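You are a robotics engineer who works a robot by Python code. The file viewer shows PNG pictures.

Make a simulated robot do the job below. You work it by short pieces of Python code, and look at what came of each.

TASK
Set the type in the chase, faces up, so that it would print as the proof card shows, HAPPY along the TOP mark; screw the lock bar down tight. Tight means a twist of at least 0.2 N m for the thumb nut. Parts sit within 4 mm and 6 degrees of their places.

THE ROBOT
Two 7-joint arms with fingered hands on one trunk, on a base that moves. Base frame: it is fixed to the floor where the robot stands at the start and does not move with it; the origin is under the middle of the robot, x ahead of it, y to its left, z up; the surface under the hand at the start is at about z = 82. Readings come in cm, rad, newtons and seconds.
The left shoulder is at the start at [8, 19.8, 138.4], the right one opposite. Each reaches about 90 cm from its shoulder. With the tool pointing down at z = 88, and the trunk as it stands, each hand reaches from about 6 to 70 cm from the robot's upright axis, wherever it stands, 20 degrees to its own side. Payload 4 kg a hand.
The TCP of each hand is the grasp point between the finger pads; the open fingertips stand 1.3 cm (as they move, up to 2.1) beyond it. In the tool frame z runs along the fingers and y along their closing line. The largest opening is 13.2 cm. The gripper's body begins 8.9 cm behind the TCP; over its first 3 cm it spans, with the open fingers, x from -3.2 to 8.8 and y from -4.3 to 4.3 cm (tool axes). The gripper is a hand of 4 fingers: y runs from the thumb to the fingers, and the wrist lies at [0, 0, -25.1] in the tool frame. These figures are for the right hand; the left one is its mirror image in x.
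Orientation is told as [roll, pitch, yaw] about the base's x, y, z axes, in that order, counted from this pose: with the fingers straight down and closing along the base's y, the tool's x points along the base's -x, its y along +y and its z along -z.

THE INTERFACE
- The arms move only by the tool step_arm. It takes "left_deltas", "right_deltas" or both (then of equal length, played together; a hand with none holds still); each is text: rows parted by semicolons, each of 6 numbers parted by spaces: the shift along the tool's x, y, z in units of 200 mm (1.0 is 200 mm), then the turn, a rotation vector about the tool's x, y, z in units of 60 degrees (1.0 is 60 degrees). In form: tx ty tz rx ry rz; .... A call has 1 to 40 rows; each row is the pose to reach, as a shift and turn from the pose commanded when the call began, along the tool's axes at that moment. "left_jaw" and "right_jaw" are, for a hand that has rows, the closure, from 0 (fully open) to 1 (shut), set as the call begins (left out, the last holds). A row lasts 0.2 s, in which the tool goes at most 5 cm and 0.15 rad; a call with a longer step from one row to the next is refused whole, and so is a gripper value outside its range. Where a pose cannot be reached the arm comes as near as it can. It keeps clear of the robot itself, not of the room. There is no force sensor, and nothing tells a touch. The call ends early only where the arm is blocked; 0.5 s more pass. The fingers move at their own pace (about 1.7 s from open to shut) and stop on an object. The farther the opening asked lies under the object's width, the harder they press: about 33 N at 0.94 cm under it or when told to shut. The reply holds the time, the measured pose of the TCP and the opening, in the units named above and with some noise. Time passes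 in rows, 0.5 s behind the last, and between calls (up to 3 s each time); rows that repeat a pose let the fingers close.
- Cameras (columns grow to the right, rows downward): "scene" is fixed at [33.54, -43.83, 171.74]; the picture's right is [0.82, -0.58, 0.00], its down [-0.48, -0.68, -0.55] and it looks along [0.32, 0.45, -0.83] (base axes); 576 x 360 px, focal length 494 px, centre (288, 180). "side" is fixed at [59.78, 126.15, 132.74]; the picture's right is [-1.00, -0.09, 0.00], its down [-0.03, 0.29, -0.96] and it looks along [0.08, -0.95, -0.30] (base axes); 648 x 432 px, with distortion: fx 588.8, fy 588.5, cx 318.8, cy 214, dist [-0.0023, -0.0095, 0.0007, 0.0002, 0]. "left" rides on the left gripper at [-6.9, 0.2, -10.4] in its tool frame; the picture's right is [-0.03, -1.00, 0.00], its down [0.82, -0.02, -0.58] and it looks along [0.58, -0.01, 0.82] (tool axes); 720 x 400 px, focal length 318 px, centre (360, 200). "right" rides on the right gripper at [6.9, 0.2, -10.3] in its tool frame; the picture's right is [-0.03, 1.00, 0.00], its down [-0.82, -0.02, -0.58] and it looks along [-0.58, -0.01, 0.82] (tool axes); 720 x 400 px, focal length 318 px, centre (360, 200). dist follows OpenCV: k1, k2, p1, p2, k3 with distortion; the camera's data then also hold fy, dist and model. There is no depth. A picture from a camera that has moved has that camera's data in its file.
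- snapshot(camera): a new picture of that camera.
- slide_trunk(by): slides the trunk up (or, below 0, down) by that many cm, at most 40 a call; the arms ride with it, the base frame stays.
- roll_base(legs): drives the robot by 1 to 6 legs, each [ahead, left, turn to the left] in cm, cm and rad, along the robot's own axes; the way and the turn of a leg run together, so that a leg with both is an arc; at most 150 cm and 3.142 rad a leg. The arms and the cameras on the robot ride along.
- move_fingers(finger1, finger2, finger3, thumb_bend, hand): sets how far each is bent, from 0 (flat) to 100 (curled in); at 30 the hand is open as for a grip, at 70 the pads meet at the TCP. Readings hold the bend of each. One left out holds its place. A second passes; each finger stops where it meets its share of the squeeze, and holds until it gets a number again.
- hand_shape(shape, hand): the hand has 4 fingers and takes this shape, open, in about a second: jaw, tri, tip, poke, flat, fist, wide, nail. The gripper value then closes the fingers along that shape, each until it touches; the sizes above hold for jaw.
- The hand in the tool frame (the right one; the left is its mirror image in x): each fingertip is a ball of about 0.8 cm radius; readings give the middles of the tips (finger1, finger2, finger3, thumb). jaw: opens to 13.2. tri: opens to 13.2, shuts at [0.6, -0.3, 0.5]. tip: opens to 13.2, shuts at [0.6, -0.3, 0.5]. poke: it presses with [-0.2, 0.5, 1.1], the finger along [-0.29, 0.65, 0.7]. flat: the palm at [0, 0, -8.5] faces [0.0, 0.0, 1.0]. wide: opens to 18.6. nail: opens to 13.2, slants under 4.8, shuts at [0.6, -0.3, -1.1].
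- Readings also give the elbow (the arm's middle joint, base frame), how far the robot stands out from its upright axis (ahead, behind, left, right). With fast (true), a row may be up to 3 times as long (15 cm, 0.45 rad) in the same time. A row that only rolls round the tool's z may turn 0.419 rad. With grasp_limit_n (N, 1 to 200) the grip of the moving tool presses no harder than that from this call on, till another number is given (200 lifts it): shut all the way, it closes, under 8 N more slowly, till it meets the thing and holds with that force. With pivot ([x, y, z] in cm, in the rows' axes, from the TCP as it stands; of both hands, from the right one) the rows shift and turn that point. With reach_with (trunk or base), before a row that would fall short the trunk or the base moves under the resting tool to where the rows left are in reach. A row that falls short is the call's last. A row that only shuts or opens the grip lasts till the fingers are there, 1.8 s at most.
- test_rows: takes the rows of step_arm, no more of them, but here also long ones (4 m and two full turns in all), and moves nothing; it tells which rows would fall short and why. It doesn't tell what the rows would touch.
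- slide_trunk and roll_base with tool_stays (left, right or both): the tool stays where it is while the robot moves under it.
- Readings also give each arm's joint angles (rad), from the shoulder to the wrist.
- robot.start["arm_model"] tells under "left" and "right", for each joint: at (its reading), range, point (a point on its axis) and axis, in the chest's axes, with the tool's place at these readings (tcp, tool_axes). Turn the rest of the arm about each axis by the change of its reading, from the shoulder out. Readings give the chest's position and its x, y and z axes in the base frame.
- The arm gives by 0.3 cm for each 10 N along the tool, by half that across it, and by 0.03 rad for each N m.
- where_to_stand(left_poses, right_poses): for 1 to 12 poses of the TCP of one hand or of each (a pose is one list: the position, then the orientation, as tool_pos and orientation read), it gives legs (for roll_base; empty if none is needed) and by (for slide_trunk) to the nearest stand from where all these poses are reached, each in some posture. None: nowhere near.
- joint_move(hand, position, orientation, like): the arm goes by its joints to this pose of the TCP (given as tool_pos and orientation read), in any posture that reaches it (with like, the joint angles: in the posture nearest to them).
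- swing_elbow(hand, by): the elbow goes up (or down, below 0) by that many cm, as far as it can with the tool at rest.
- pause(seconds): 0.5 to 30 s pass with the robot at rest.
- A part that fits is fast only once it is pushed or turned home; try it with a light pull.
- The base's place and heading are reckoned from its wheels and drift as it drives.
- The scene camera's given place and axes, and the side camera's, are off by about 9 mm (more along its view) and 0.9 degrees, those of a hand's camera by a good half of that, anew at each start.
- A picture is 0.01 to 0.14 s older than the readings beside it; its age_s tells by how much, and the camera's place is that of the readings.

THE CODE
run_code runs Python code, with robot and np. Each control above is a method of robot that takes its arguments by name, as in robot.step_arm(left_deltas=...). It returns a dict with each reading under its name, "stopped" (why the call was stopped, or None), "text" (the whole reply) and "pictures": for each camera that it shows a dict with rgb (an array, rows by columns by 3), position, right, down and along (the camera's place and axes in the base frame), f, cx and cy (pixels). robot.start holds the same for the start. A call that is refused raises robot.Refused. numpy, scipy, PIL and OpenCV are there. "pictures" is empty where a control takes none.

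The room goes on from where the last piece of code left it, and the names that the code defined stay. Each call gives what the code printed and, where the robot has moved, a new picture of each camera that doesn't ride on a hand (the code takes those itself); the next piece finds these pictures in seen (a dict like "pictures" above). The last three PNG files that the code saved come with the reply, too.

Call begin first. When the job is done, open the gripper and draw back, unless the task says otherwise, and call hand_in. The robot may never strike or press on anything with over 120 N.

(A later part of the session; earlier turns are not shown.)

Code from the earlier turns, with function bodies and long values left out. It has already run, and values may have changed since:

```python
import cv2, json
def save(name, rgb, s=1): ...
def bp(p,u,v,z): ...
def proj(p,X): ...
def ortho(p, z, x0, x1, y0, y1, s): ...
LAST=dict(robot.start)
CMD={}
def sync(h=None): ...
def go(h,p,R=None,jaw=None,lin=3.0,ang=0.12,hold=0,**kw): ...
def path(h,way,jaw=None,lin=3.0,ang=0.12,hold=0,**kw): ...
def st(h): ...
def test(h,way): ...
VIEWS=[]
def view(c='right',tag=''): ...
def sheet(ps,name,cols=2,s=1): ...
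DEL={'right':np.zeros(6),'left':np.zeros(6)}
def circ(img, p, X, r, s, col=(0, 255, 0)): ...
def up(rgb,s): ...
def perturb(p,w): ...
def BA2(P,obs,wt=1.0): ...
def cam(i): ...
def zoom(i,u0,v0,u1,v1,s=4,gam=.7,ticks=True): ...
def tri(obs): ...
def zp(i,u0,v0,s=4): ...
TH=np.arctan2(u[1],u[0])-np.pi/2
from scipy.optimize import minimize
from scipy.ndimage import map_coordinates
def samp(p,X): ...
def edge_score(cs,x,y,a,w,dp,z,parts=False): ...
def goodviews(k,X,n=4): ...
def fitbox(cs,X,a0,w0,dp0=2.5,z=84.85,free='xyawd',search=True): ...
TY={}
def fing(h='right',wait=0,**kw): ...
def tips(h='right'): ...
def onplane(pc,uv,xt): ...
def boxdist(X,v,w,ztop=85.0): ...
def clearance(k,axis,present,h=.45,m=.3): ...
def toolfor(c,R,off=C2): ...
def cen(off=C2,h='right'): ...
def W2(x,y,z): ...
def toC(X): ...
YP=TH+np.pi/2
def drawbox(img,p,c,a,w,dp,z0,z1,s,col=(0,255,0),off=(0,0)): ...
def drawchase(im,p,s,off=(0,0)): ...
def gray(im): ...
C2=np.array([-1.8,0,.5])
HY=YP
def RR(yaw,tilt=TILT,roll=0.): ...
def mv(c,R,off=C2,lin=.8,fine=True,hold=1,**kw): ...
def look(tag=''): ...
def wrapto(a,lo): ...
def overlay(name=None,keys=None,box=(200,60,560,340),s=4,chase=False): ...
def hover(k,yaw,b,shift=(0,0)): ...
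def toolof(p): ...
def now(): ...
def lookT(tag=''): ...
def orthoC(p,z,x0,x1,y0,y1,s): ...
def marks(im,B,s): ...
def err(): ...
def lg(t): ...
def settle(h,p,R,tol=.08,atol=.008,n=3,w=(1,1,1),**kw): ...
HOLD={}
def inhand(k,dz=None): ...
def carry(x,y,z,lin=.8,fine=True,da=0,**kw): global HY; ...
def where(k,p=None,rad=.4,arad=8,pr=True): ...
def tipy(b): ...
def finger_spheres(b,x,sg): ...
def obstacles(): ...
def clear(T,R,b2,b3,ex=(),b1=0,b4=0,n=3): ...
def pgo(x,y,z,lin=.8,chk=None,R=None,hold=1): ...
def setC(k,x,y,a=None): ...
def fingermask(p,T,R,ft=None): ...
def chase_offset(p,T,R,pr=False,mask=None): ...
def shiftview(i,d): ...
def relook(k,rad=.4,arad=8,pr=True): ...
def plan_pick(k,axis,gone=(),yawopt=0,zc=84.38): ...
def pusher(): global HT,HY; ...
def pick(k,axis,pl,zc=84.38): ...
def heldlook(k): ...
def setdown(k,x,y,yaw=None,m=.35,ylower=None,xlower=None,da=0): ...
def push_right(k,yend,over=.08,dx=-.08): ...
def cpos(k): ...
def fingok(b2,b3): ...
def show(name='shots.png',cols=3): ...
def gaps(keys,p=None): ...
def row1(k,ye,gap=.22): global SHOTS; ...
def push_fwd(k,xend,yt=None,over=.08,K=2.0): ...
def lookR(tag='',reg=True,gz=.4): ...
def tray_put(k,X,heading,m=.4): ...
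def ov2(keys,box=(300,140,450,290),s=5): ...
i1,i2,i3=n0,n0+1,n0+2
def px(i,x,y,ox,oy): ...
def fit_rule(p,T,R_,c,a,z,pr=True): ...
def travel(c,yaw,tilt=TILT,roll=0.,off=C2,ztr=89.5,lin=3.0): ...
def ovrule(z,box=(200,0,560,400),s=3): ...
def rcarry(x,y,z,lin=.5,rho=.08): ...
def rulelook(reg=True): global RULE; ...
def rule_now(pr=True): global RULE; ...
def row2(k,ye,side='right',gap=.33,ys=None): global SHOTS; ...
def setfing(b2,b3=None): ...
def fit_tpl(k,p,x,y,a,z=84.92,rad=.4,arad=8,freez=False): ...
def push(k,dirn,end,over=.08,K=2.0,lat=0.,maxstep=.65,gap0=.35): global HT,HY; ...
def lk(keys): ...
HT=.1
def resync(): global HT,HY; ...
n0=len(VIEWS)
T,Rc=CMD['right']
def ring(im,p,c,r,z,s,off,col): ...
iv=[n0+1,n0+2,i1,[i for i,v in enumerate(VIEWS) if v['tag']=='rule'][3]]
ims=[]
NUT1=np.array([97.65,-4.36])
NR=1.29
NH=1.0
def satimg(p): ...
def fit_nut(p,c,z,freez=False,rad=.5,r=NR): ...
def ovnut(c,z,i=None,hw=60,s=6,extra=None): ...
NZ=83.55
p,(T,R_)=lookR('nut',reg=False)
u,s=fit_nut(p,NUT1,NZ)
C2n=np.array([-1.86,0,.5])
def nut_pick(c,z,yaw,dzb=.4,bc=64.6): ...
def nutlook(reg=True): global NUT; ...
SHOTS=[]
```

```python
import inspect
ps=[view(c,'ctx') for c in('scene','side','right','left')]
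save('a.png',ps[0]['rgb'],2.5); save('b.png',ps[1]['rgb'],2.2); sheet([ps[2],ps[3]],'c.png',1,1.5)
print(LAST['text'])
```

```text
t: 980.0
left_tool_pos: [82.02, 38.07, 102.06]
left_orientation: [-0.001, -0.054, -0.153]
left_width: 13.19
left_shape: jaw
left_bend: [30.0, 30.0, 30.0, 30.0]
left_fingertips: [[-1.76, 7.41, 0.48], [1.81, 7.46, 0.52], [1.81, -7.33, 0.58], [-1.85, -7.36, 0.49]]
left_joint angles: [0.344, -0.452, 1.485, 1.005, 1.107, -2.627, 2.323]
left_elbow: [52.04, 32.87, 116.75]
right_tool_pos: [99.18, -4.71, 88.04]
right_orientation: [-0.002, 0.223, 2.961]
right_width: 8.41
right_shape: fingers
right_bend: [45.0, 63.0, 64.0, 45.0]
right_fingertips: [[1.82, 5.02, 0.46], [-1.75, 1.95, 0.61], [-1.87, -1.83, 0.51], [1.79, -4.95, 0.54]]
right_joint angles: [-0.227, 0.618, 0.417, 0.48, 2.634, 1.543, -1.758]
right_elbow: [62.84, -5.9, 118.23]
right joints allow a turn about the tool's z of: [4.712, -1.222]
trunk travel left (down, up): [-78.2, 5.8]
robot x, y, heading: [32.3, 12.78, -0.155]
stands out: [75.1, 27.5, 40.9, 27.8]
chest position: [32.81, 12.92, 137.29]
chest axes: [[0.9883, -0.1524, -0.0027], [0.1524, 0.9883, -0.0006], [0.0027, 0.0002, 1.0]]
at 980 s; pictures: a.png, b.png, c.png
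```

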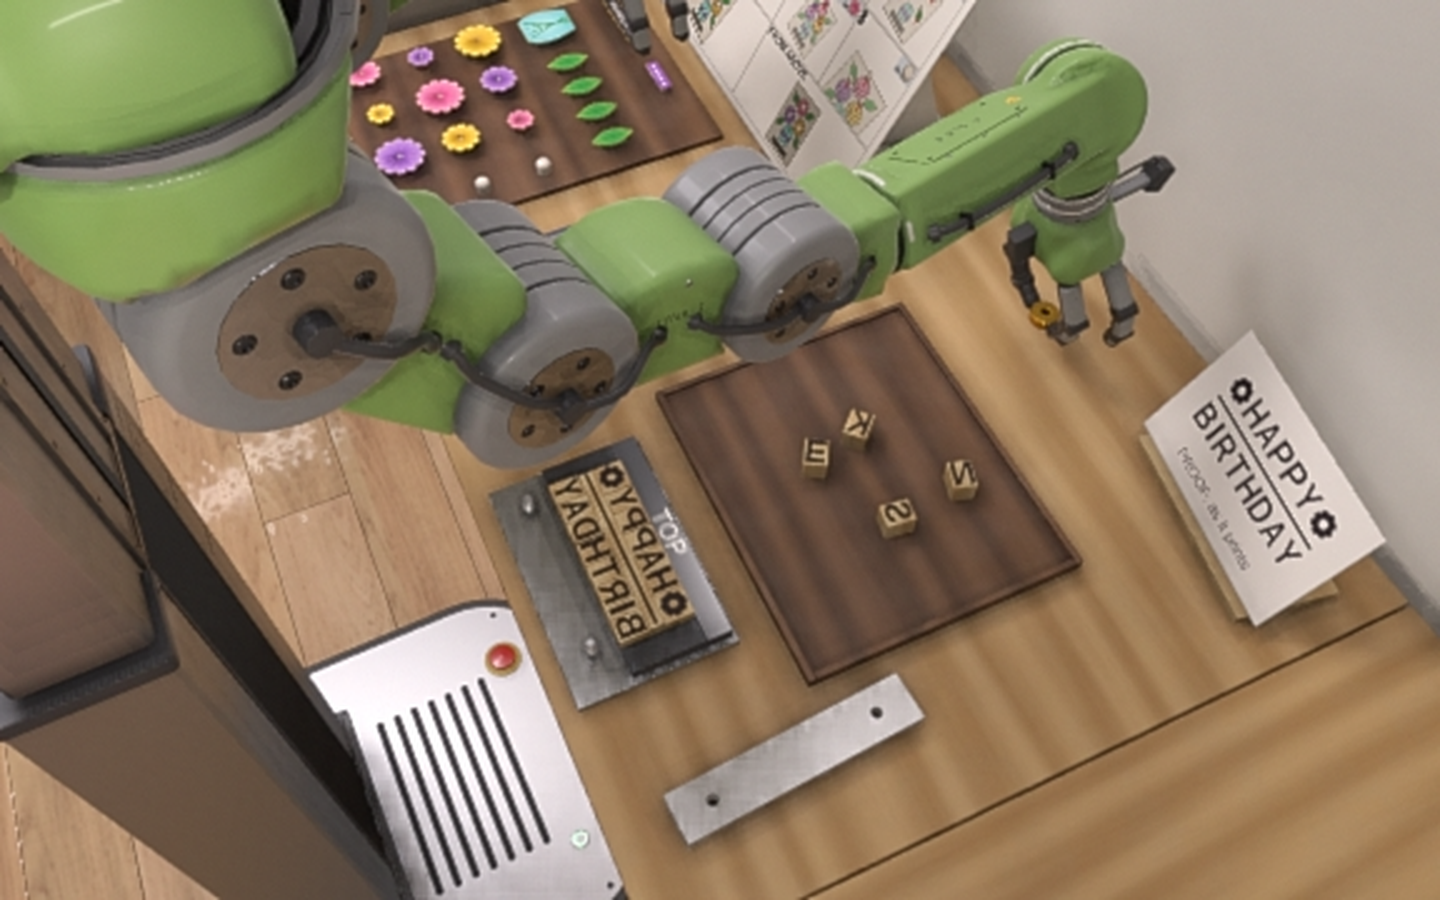

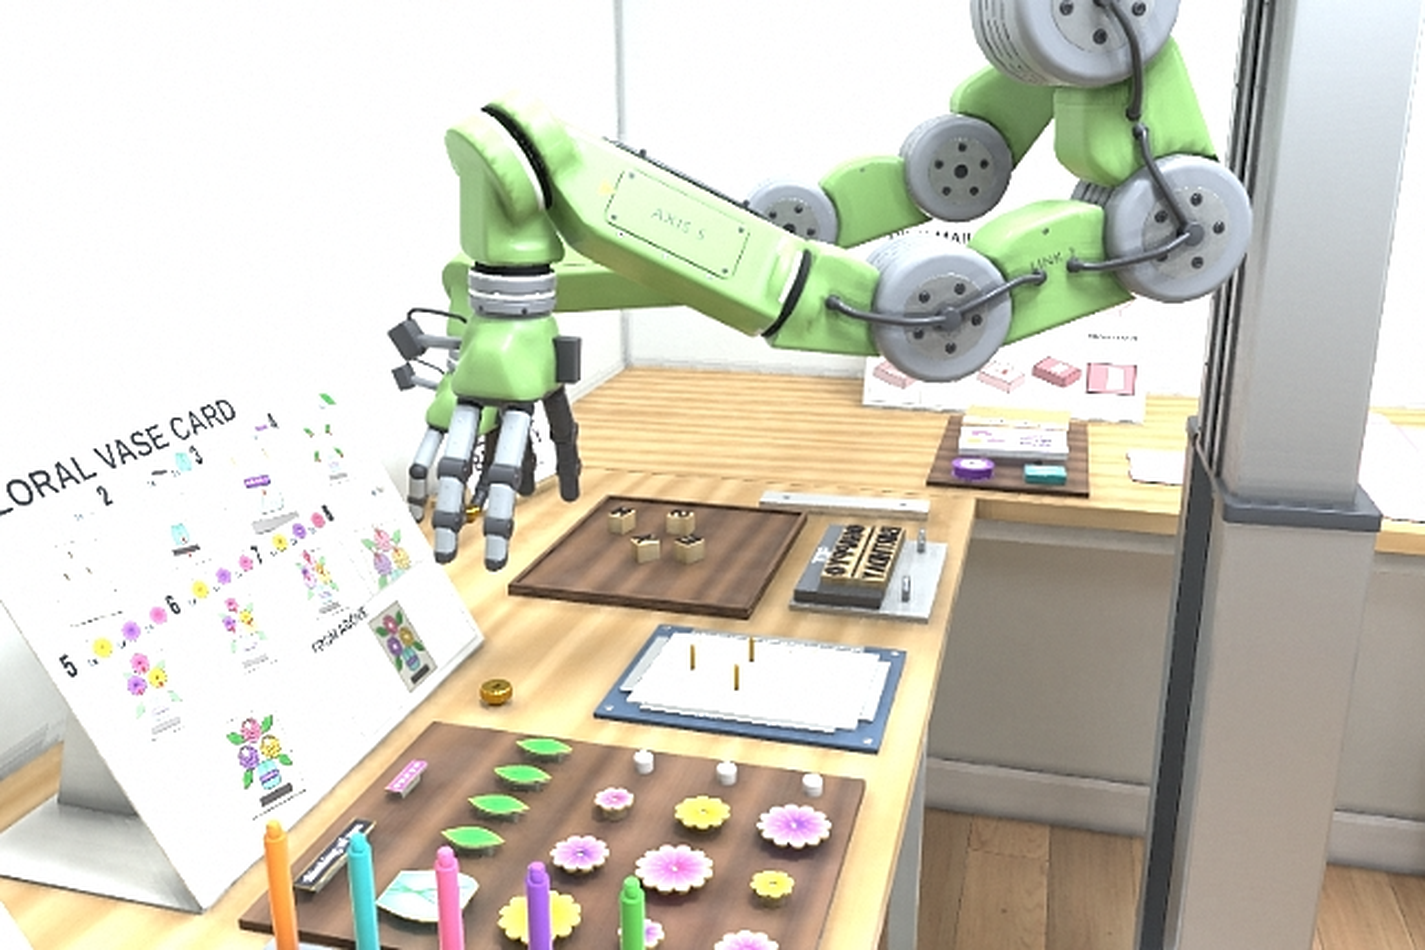

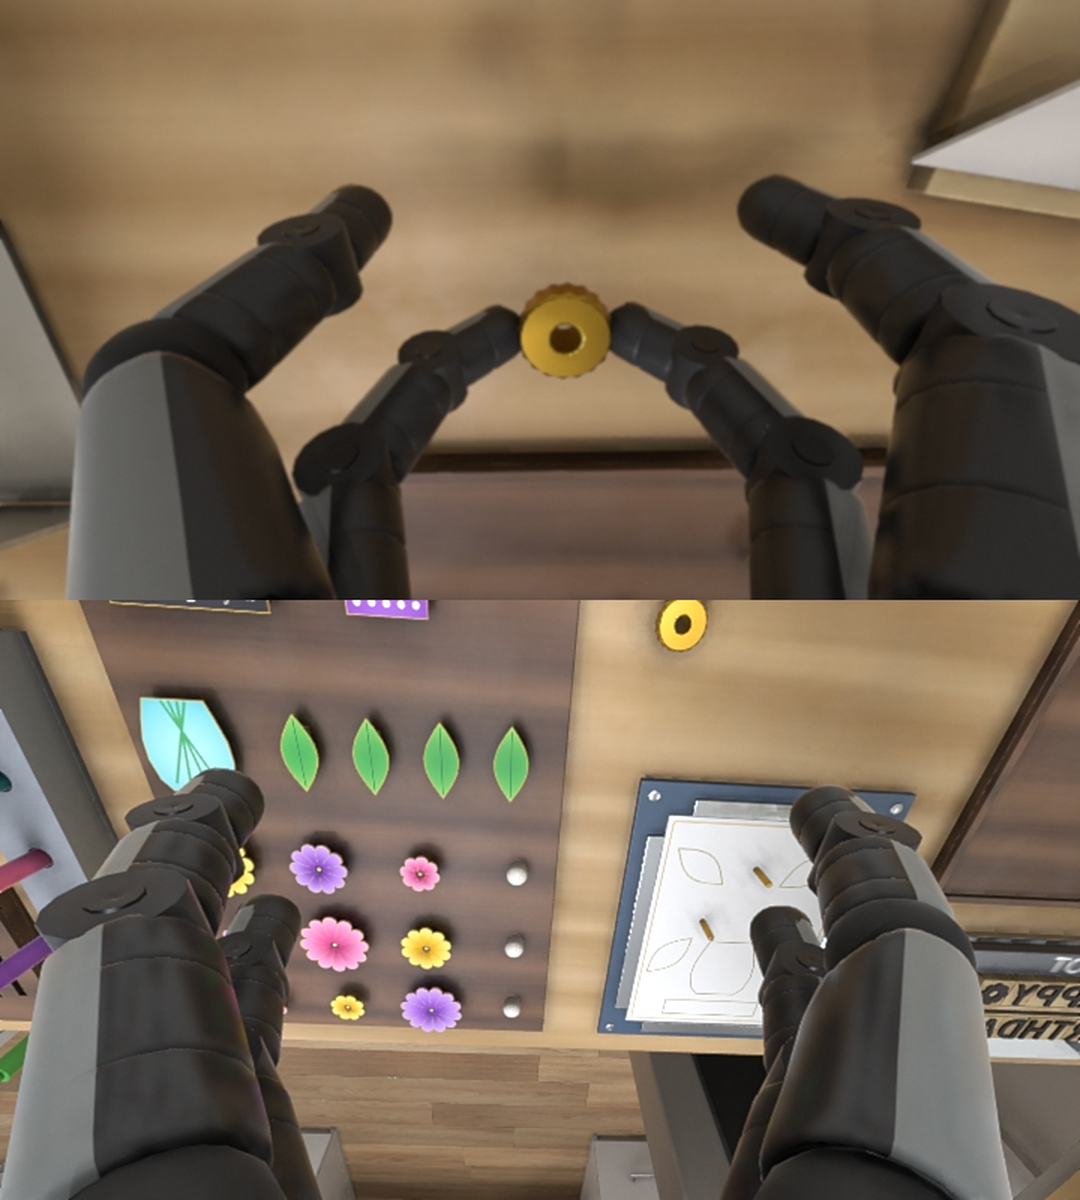

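```python
print(DEL, HY, HT, NR, NH)
Q=HOLD['Q']
travel([72,3.5,89.5],HY,HT,off=Q,ztr=89.5)
nutlook(False); p=cam(len(VIEWS)-1)
save('a.png',VIEWS[-1]['rgb'],2)
st('right')
```

```text
{'right': array([-0.56897007,  0.02558445,  0.38486038,  0.00133854, -0.00108025,
       -0.00076232]), 'left': array([0., 0., 0., 0., 0., 0.])} 2.9616338581024984 0.22 1.29 1.0
  nut [71.95  3.66 89.48] chase [12.6   8.03 89.48] Q [-1.8   0.05  0.15] sc 0.27 [-0.05  0.15 -0.05]
right pos [73.62, 3.36, 90.15] ori [-0.001, 0.218, 2.959] w 8.41 cmd [73.65  3.39 90.02] [-0.    0.22  2.96] q [-0.531, -0.555, 1.072, 1.304, 2.363, 2.0, -1.691] elbow [39.82, -7.16, 110.48] t 982.7
at 983 s; pictures: scene, side, a.png
```

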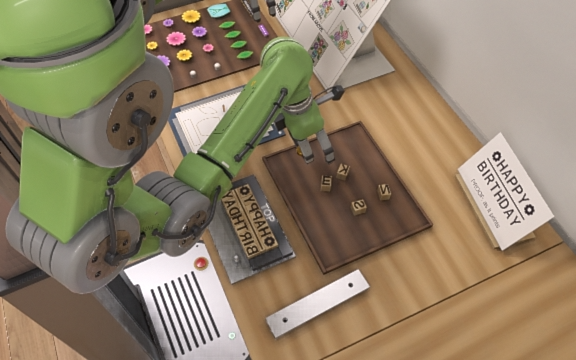

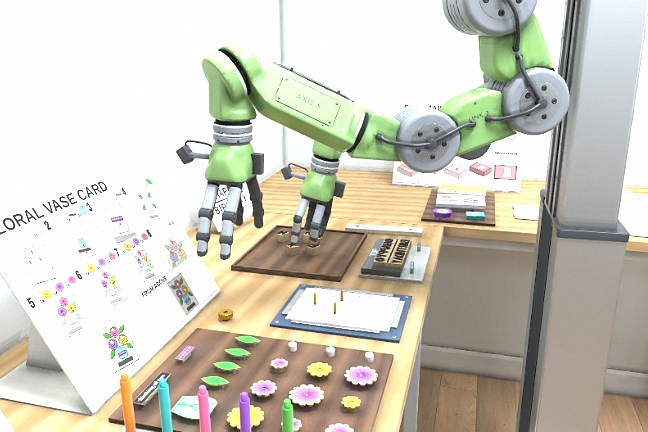

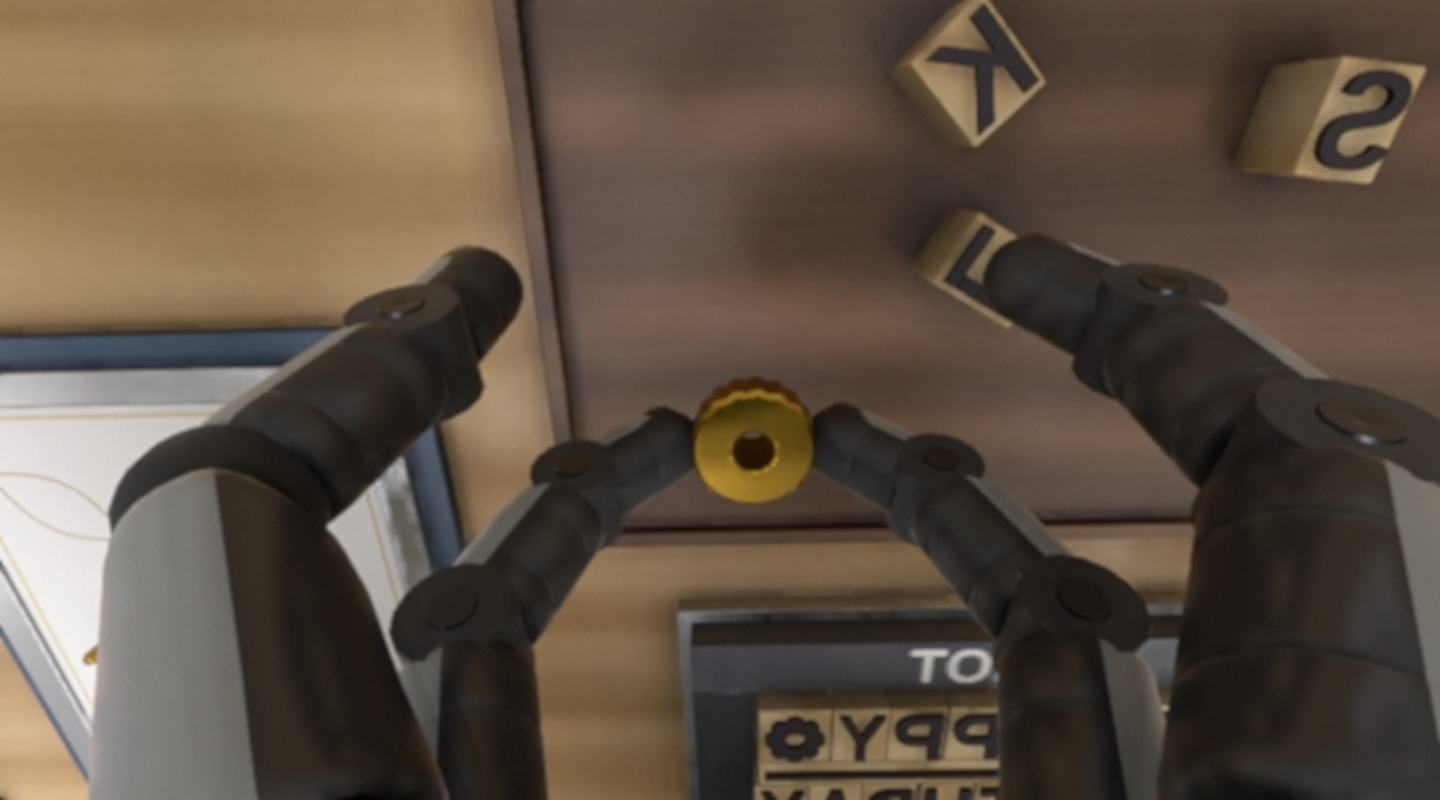

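```python
p=view('scene','map'); pc=cam(len(VIEWS)-1)
def gridmap(pc,z,x0,x1,y0,y1,s):
    im=ortho(pc,z,x0,x1,y0,y1,s).copy()
    for x in range(int(np.ceil(x0/5))*5,int(x1),5):
        v=int((x1-x)*s); cv2.line(im,(0,v),(im.shape[1],v),(0,255,255),1) if x%10==0 else None; cv2.putText(im,str(x),(2,v-2),0,.5,(0,255,255),1)
    for y in range(int(np.ceil(y0/5))*5,int(y1),5):
        u=int((y1-y)*s); cv2.line(im,(u,0),(u,im.shape[0]),(0,255,255),1) if y%10==0 else None; cv2.putText(im,str(y),(u+2,14),0,.5,(0,255,255),1)
    return im
save('a.png',gridmap(pc,82.5,38,100,-45,45,16))
```

```text
at 983 s; pictures: a.png
```

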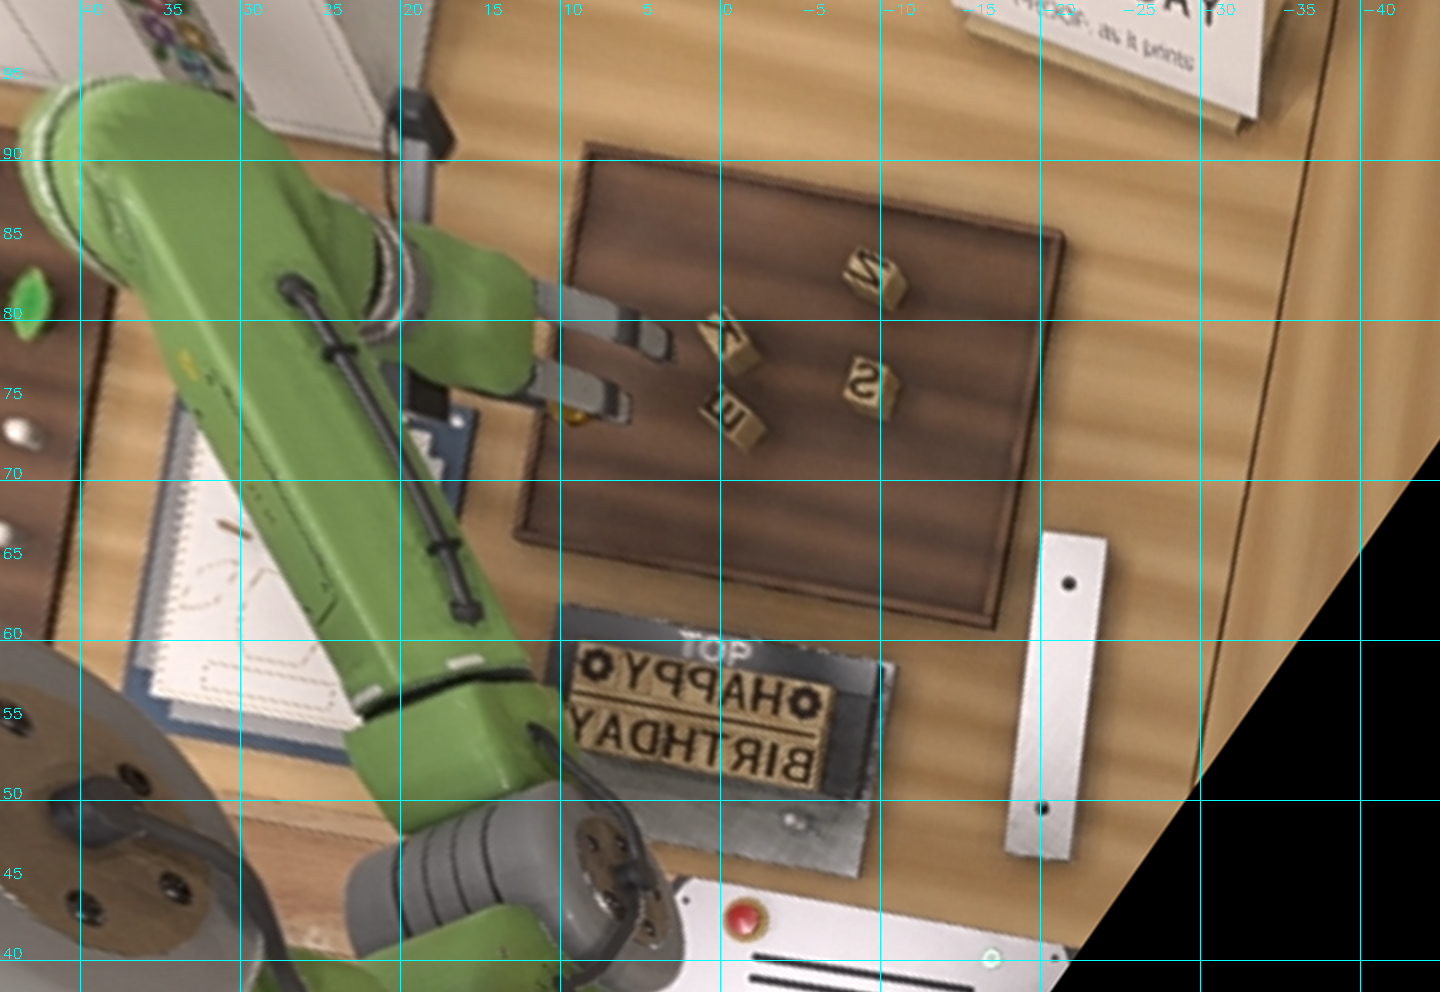

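```python
Q=HOLD['Q']; X=np.array([66.5,-12.]); R=RR(HY,HT)
print(clear(toolfor([*X,84.27],R,Q),R,58,58,b1=45,b4=45))
travel([*X,89.5],HY,HT,off=Q,ztr=89.5); nutlook(False); Q=HOLD['Q']
go('right',toolfor([*X,85.3],R,Q),R,lin=1.0,hold=2); nutlook(False); Q=HOLD['Q']
save('a.png',VIEWS[-1]['rgb'],2); st('right')
```

```text
[(2.48, 'E'), (3.47, 'S'), (6.1, 'K')]
  nut [ 66.35 -12.15  89.53] chase [ 9.92 -8.53 89.53] Q [-1.78  0.07  0.16] sc 0.25 [-0.14 -0.16  0.06]
  nut [ 66.71 -12.15  85.34] chase [10.27 -8.46 85.34] Q [-1.75  0.07  0.16] sc 0.27 [ 0.2  -0.09  0.11]
right pos [68.32, -12.29, 85.96] ori [0.005, 0.223, 2.967] w 8.41 cmd [ 68.36 -12.37  85.89] [0.003 0.222 2.965] q [-0.026, -0.794, 1.002, 1.489, 2.576, 1.773, -2.075] elbow [32.29, -7.18, 110.45] t 986.7
at 987 s; pictures: scene, side, a.png
```

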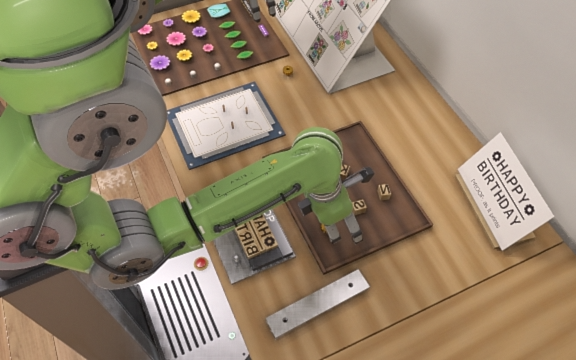

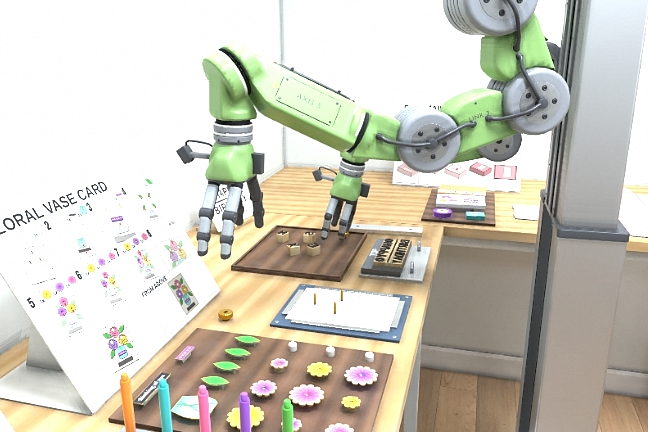

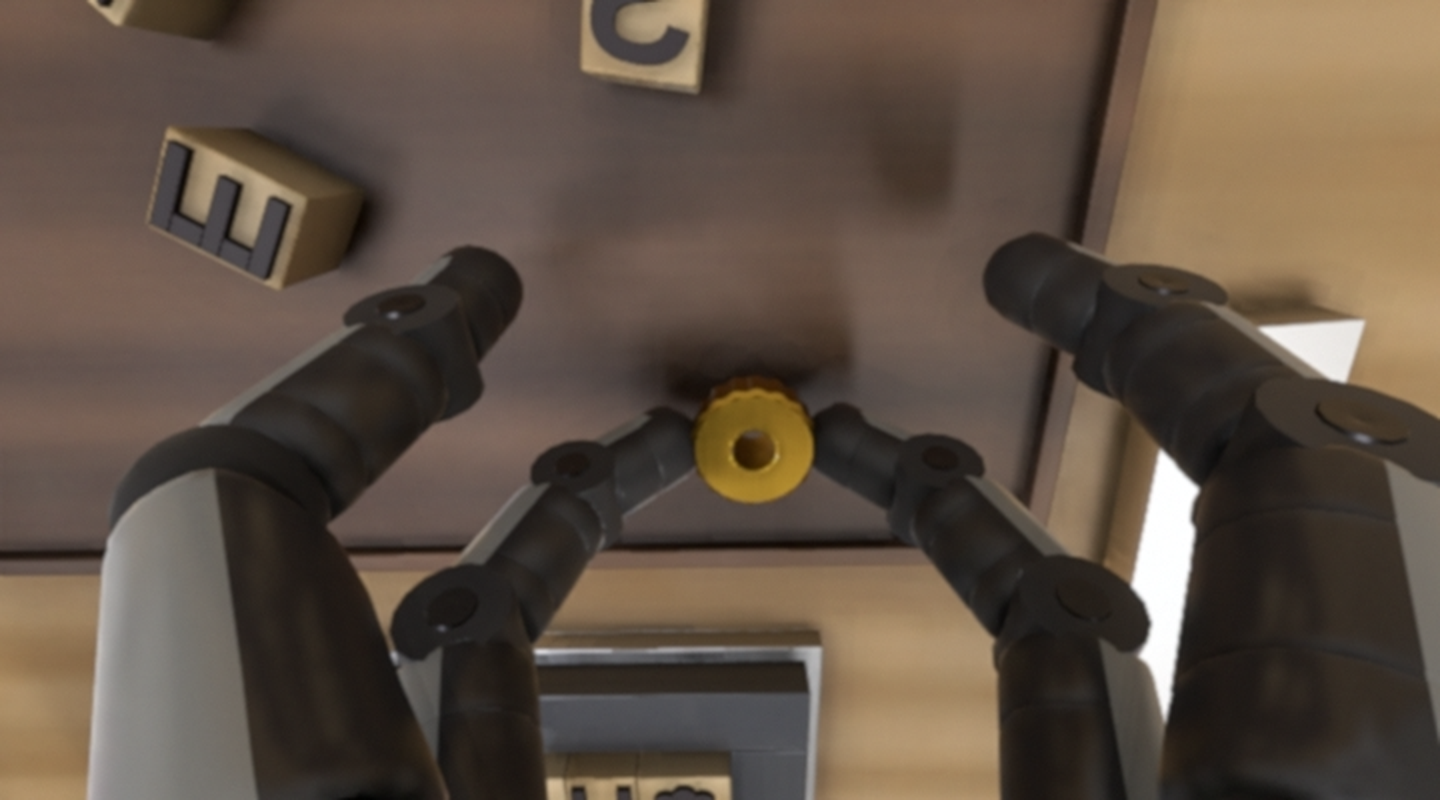

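```python
go('right',CMD['right'][0]+[0,0,84.25-85.31],R,lin=.3,hold=2); nutlook(False)
SHOTS.clear(); SHOTS.append(ovnut(NUT[:2],NUT[2],hw=70,s=4))
fing(finger2=58.5,finger3=58.5,wait=.7); print(tips())
us=[]
for dz in(0,1.6,1.5,2.5):
    if dz: go('right',CMD['right'][0]+[0,0,dz],R,lin=.8,hold=1)
    p,_=lookT(); u,s=fit_nut(p,NUT,84.25,rad=.4); us.append(u); print(np.round(u,2),s); SHOTS.append(ovnut(u,84.25,hw=70,s=4))
N1=np.array([*np.mean(us,0),84.25]); show()
```

```text
nut [ 66.81 -12.06  84.31] chase [10.36 -8.35 84.31] Q [-1.74  0.08  0.17] sc 0.28 [0.08 0.11 0.06]
[[ 1.82  5.02  0.46]
 [-1.83  2.79  0.51]
 [-1.85 -2.78  0.64]
 [ 1.79 -4.95  0.54]]
[ 66.75 -12.05] 0.26877695322036743
[ 66.68 -12.03] 0.27223461866378784
[ 66.79 -11.84] 0.2711753845214844
[ 66.78 -11.95] 0.25145211815834045
at 993 s; pictures: scene, side, shots.png
```

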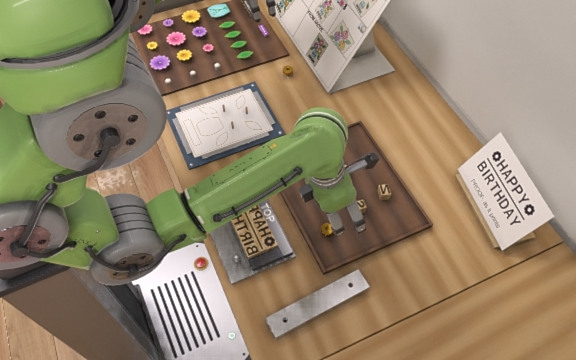

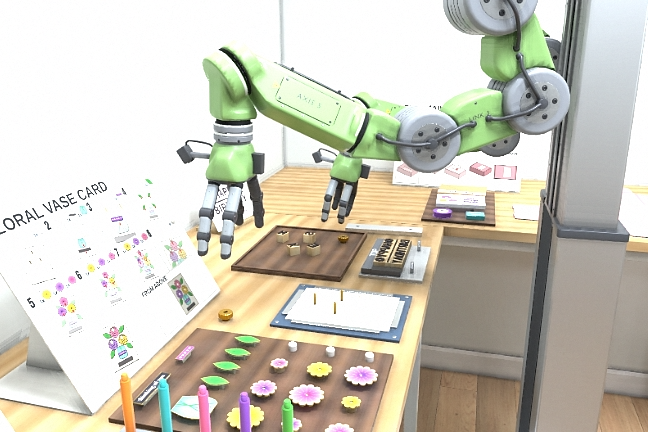

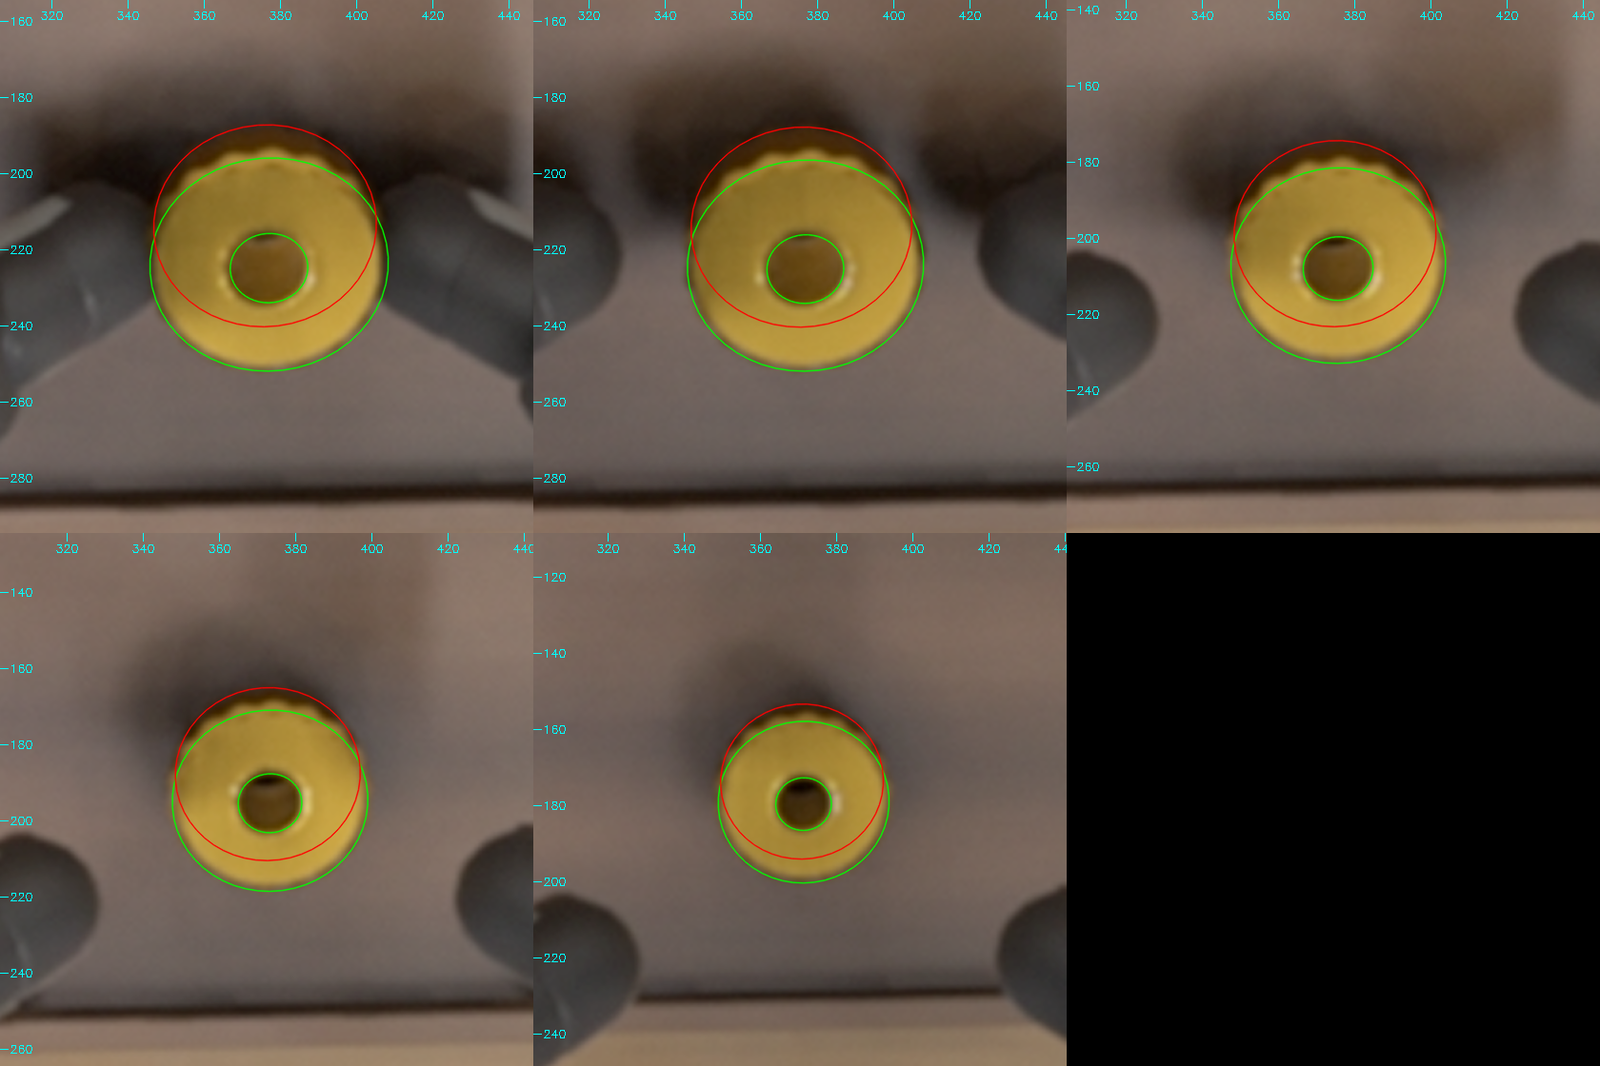

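```python
travel([72,-15,98],HY,HT,ztr=95)
sync('left')
fing('left',finger1=45,thumb_bend=45,finger2=58.5,finger3=58.5,wait=1.5); print(tips('left'))
C2L=np.array([1.86,0,.5])
RL_=RR(-.155,-.22)
way=[(toolfor([84,32,95],RL_,C2L),RL_)]
print(test('left',way)); path('left',way,hold=2); st('left')
p=view('left','nut2'); save('a.png',p['rgb'],2)
```

```text
[[-1.77  4.88  0.44]
 [ 1.79  2.69  0.52]
 [ 1.84 -2.73  0.5 ]
 [-1.77 -5.02  0.68]]
every row is in reach
left fingertips at the last pose, as now bent (base frame): [[88.4, 36.3, 95.8], [84.6, 34.7, 95.0], [83.8, 29.3, 95.0], [86.9, 26.5, 95.7]]
left pos [85.78, 31.7, 95.85] ori [0.001, -0.213, -0.15] w 8.46 cmd [85.69 31.74 95.89] [ 0.    -0.22  -0.155] q [0.192, -0.398, 1.147, 1.215, 0.805, -2.183, 2.159] elbow [50.97, 31.59, 112.12] t 998.5
at 999 s; pictures: scene, side, a.png
```

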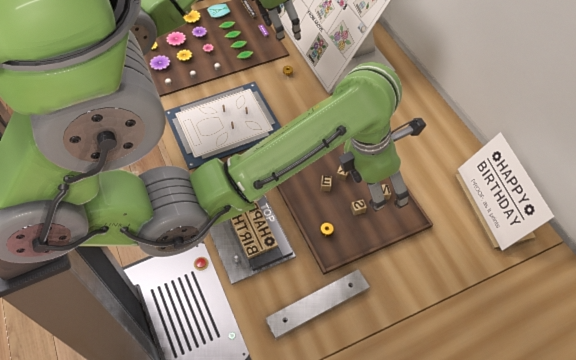

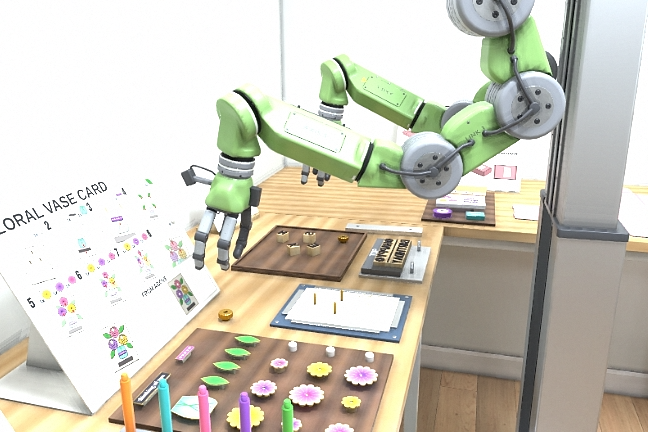

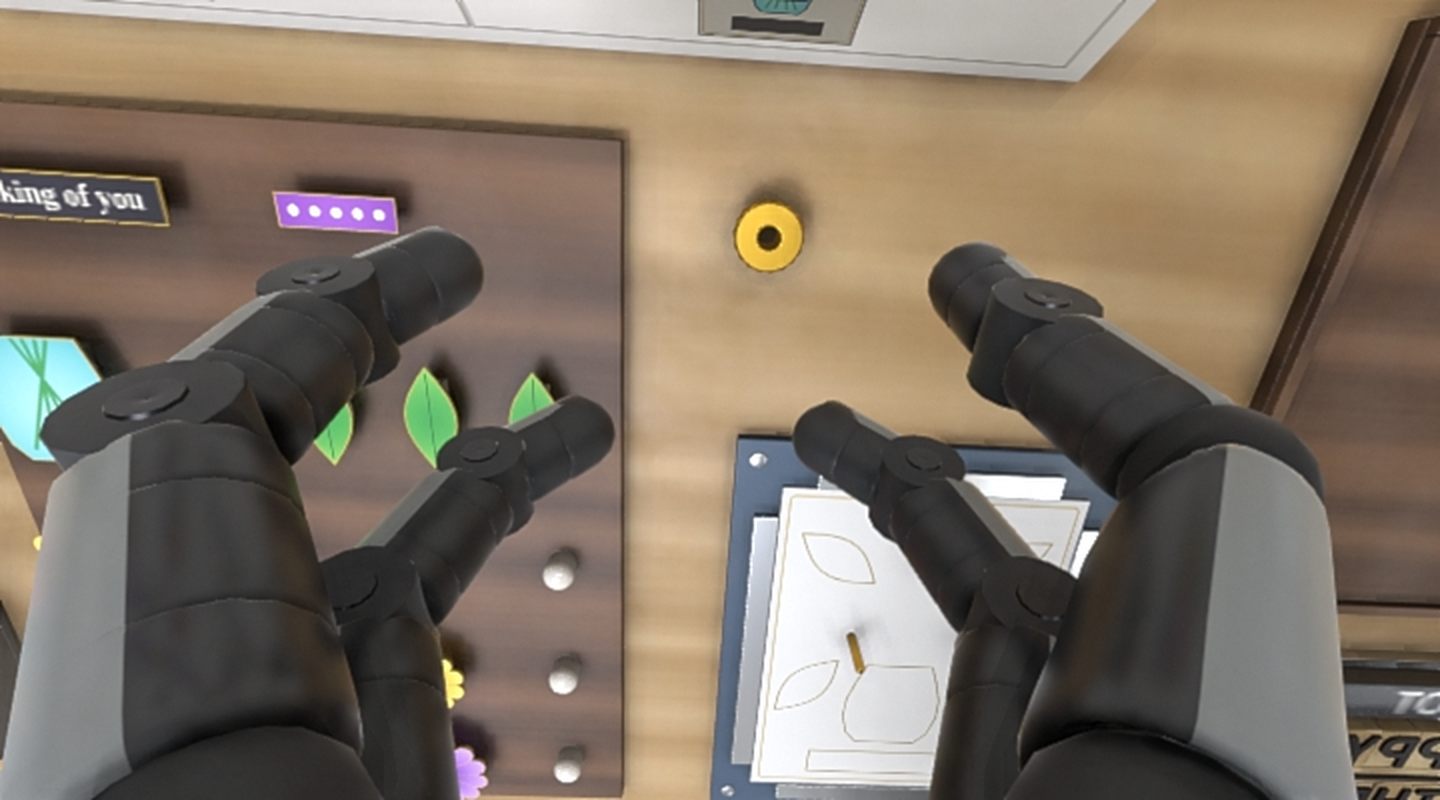

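```python
def nutpix(p,uv0=None):
    # centre of the dark bore inside the bright yellow top
    im=p['rgb'].astype(np.float32); S=(im[...,0]-im[...,2])/(im[...,0]+im[...,2]+25)
    m=((S>.45)&(im[...,0]>150)).astype(np.uint8)
    n,lab,stt,cen=cv2.connectedComponentsWithStats(m)
    ks=[k for k in range(1,n) if stt[k,4]>250]
    k=min(ks,key=lambda k:np.linalg.norm(cen[k]-uv0))
    cs,hi=cv2.findContours((lab==k).astype(np.uint8),cv2.RETR_CCOMP,cv2.CHAIN_APPROX_NONE)
    o=max(cs,key=len); e=cv2.fitEllipse(o); return np.array(e[0]),e[1]
pc=cam(len(VIEWS)-1)
uv,ax=nutpix(pc,np.array([385,118])); N2=bp(pc,*uv,83.55); print(uv,ax,N2)
print('board edge',np.round([bp(pc,u/2,v/2,82.0) for u,v in((1080,82),(700,62),(300,37))],1),'craft tray corner',np.round(bp(pc,622/2,140/2,82.6),1))
LV=[len(VIEWS)-1]
for c,yaw,tl in [([83,30,92],-.155,-.22),([82,27,92],-.7,-.22),([84,29,91],-1.2,-.22),([84.5,30,90],-1.7,-.22),([84,27,94],-1.7,0),([82,30,96],-.9,0),([84,30,90],-.3,-.22)]:
    R=RR(yaw,tl); way=[(toolfor(c,R,C2L),R)]; t=test('left',way)
    if not t.startswith('every'): print(c,yaw,t); continue
    path('left',way,hold=2); p=view('left','cal'); LV.append(len(VIEWS)-1)
    uv,ax=nutpix(p,proj(p,N2)); print(c,yaw,np.round(uv,1),np.round(ax,1),np.round(bp(p,*uv,83.55),2))
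sheet([VIEWS[i] for i in LV],'a.png',2,1)
```

```text
[384.38040161 117.72679138] (29.47684669494629, 30.81899070739746) [86.60430039 29.78880981 83.55      ]
board edge [[90.3 18.2 82. ]
 [92.6 31.5 82. ]
 [95.1 45.1 82. ]] craft tray corner [90.4 34.6 82.6]
[83, 30, 92] -0.155 [355.5 114.1] [32.5 35.1] [86.7  29.79 83.55]
[82, 27, 92] -0.7 [285.7 136.2] [31.4 34.3] [86.91 29.52 83.55]
[84, 29, 91] -1.2 [325.7 169.3] [14.8 28.9] [86.33 29.67 83.55]
[84.5, 30, 90] -1.7 [328.3 170.4] [25.  30.8] [86.58 29.34 83.55]
[84, 27, 94] -1.7 [329.2 156.7] [27.7 30.8] [86.82 28.96 83.55]
[82, 30, 96] -0.9 [311.5  70.4] [27.3 32.2] [86.99 29.44 83.55]
[84, 30, 90] -0.3 [352.5 134. ] [28.9 36.2] [86.74 29.54 83.55]
at 1009 s; pictures: scene, side, a.png
```

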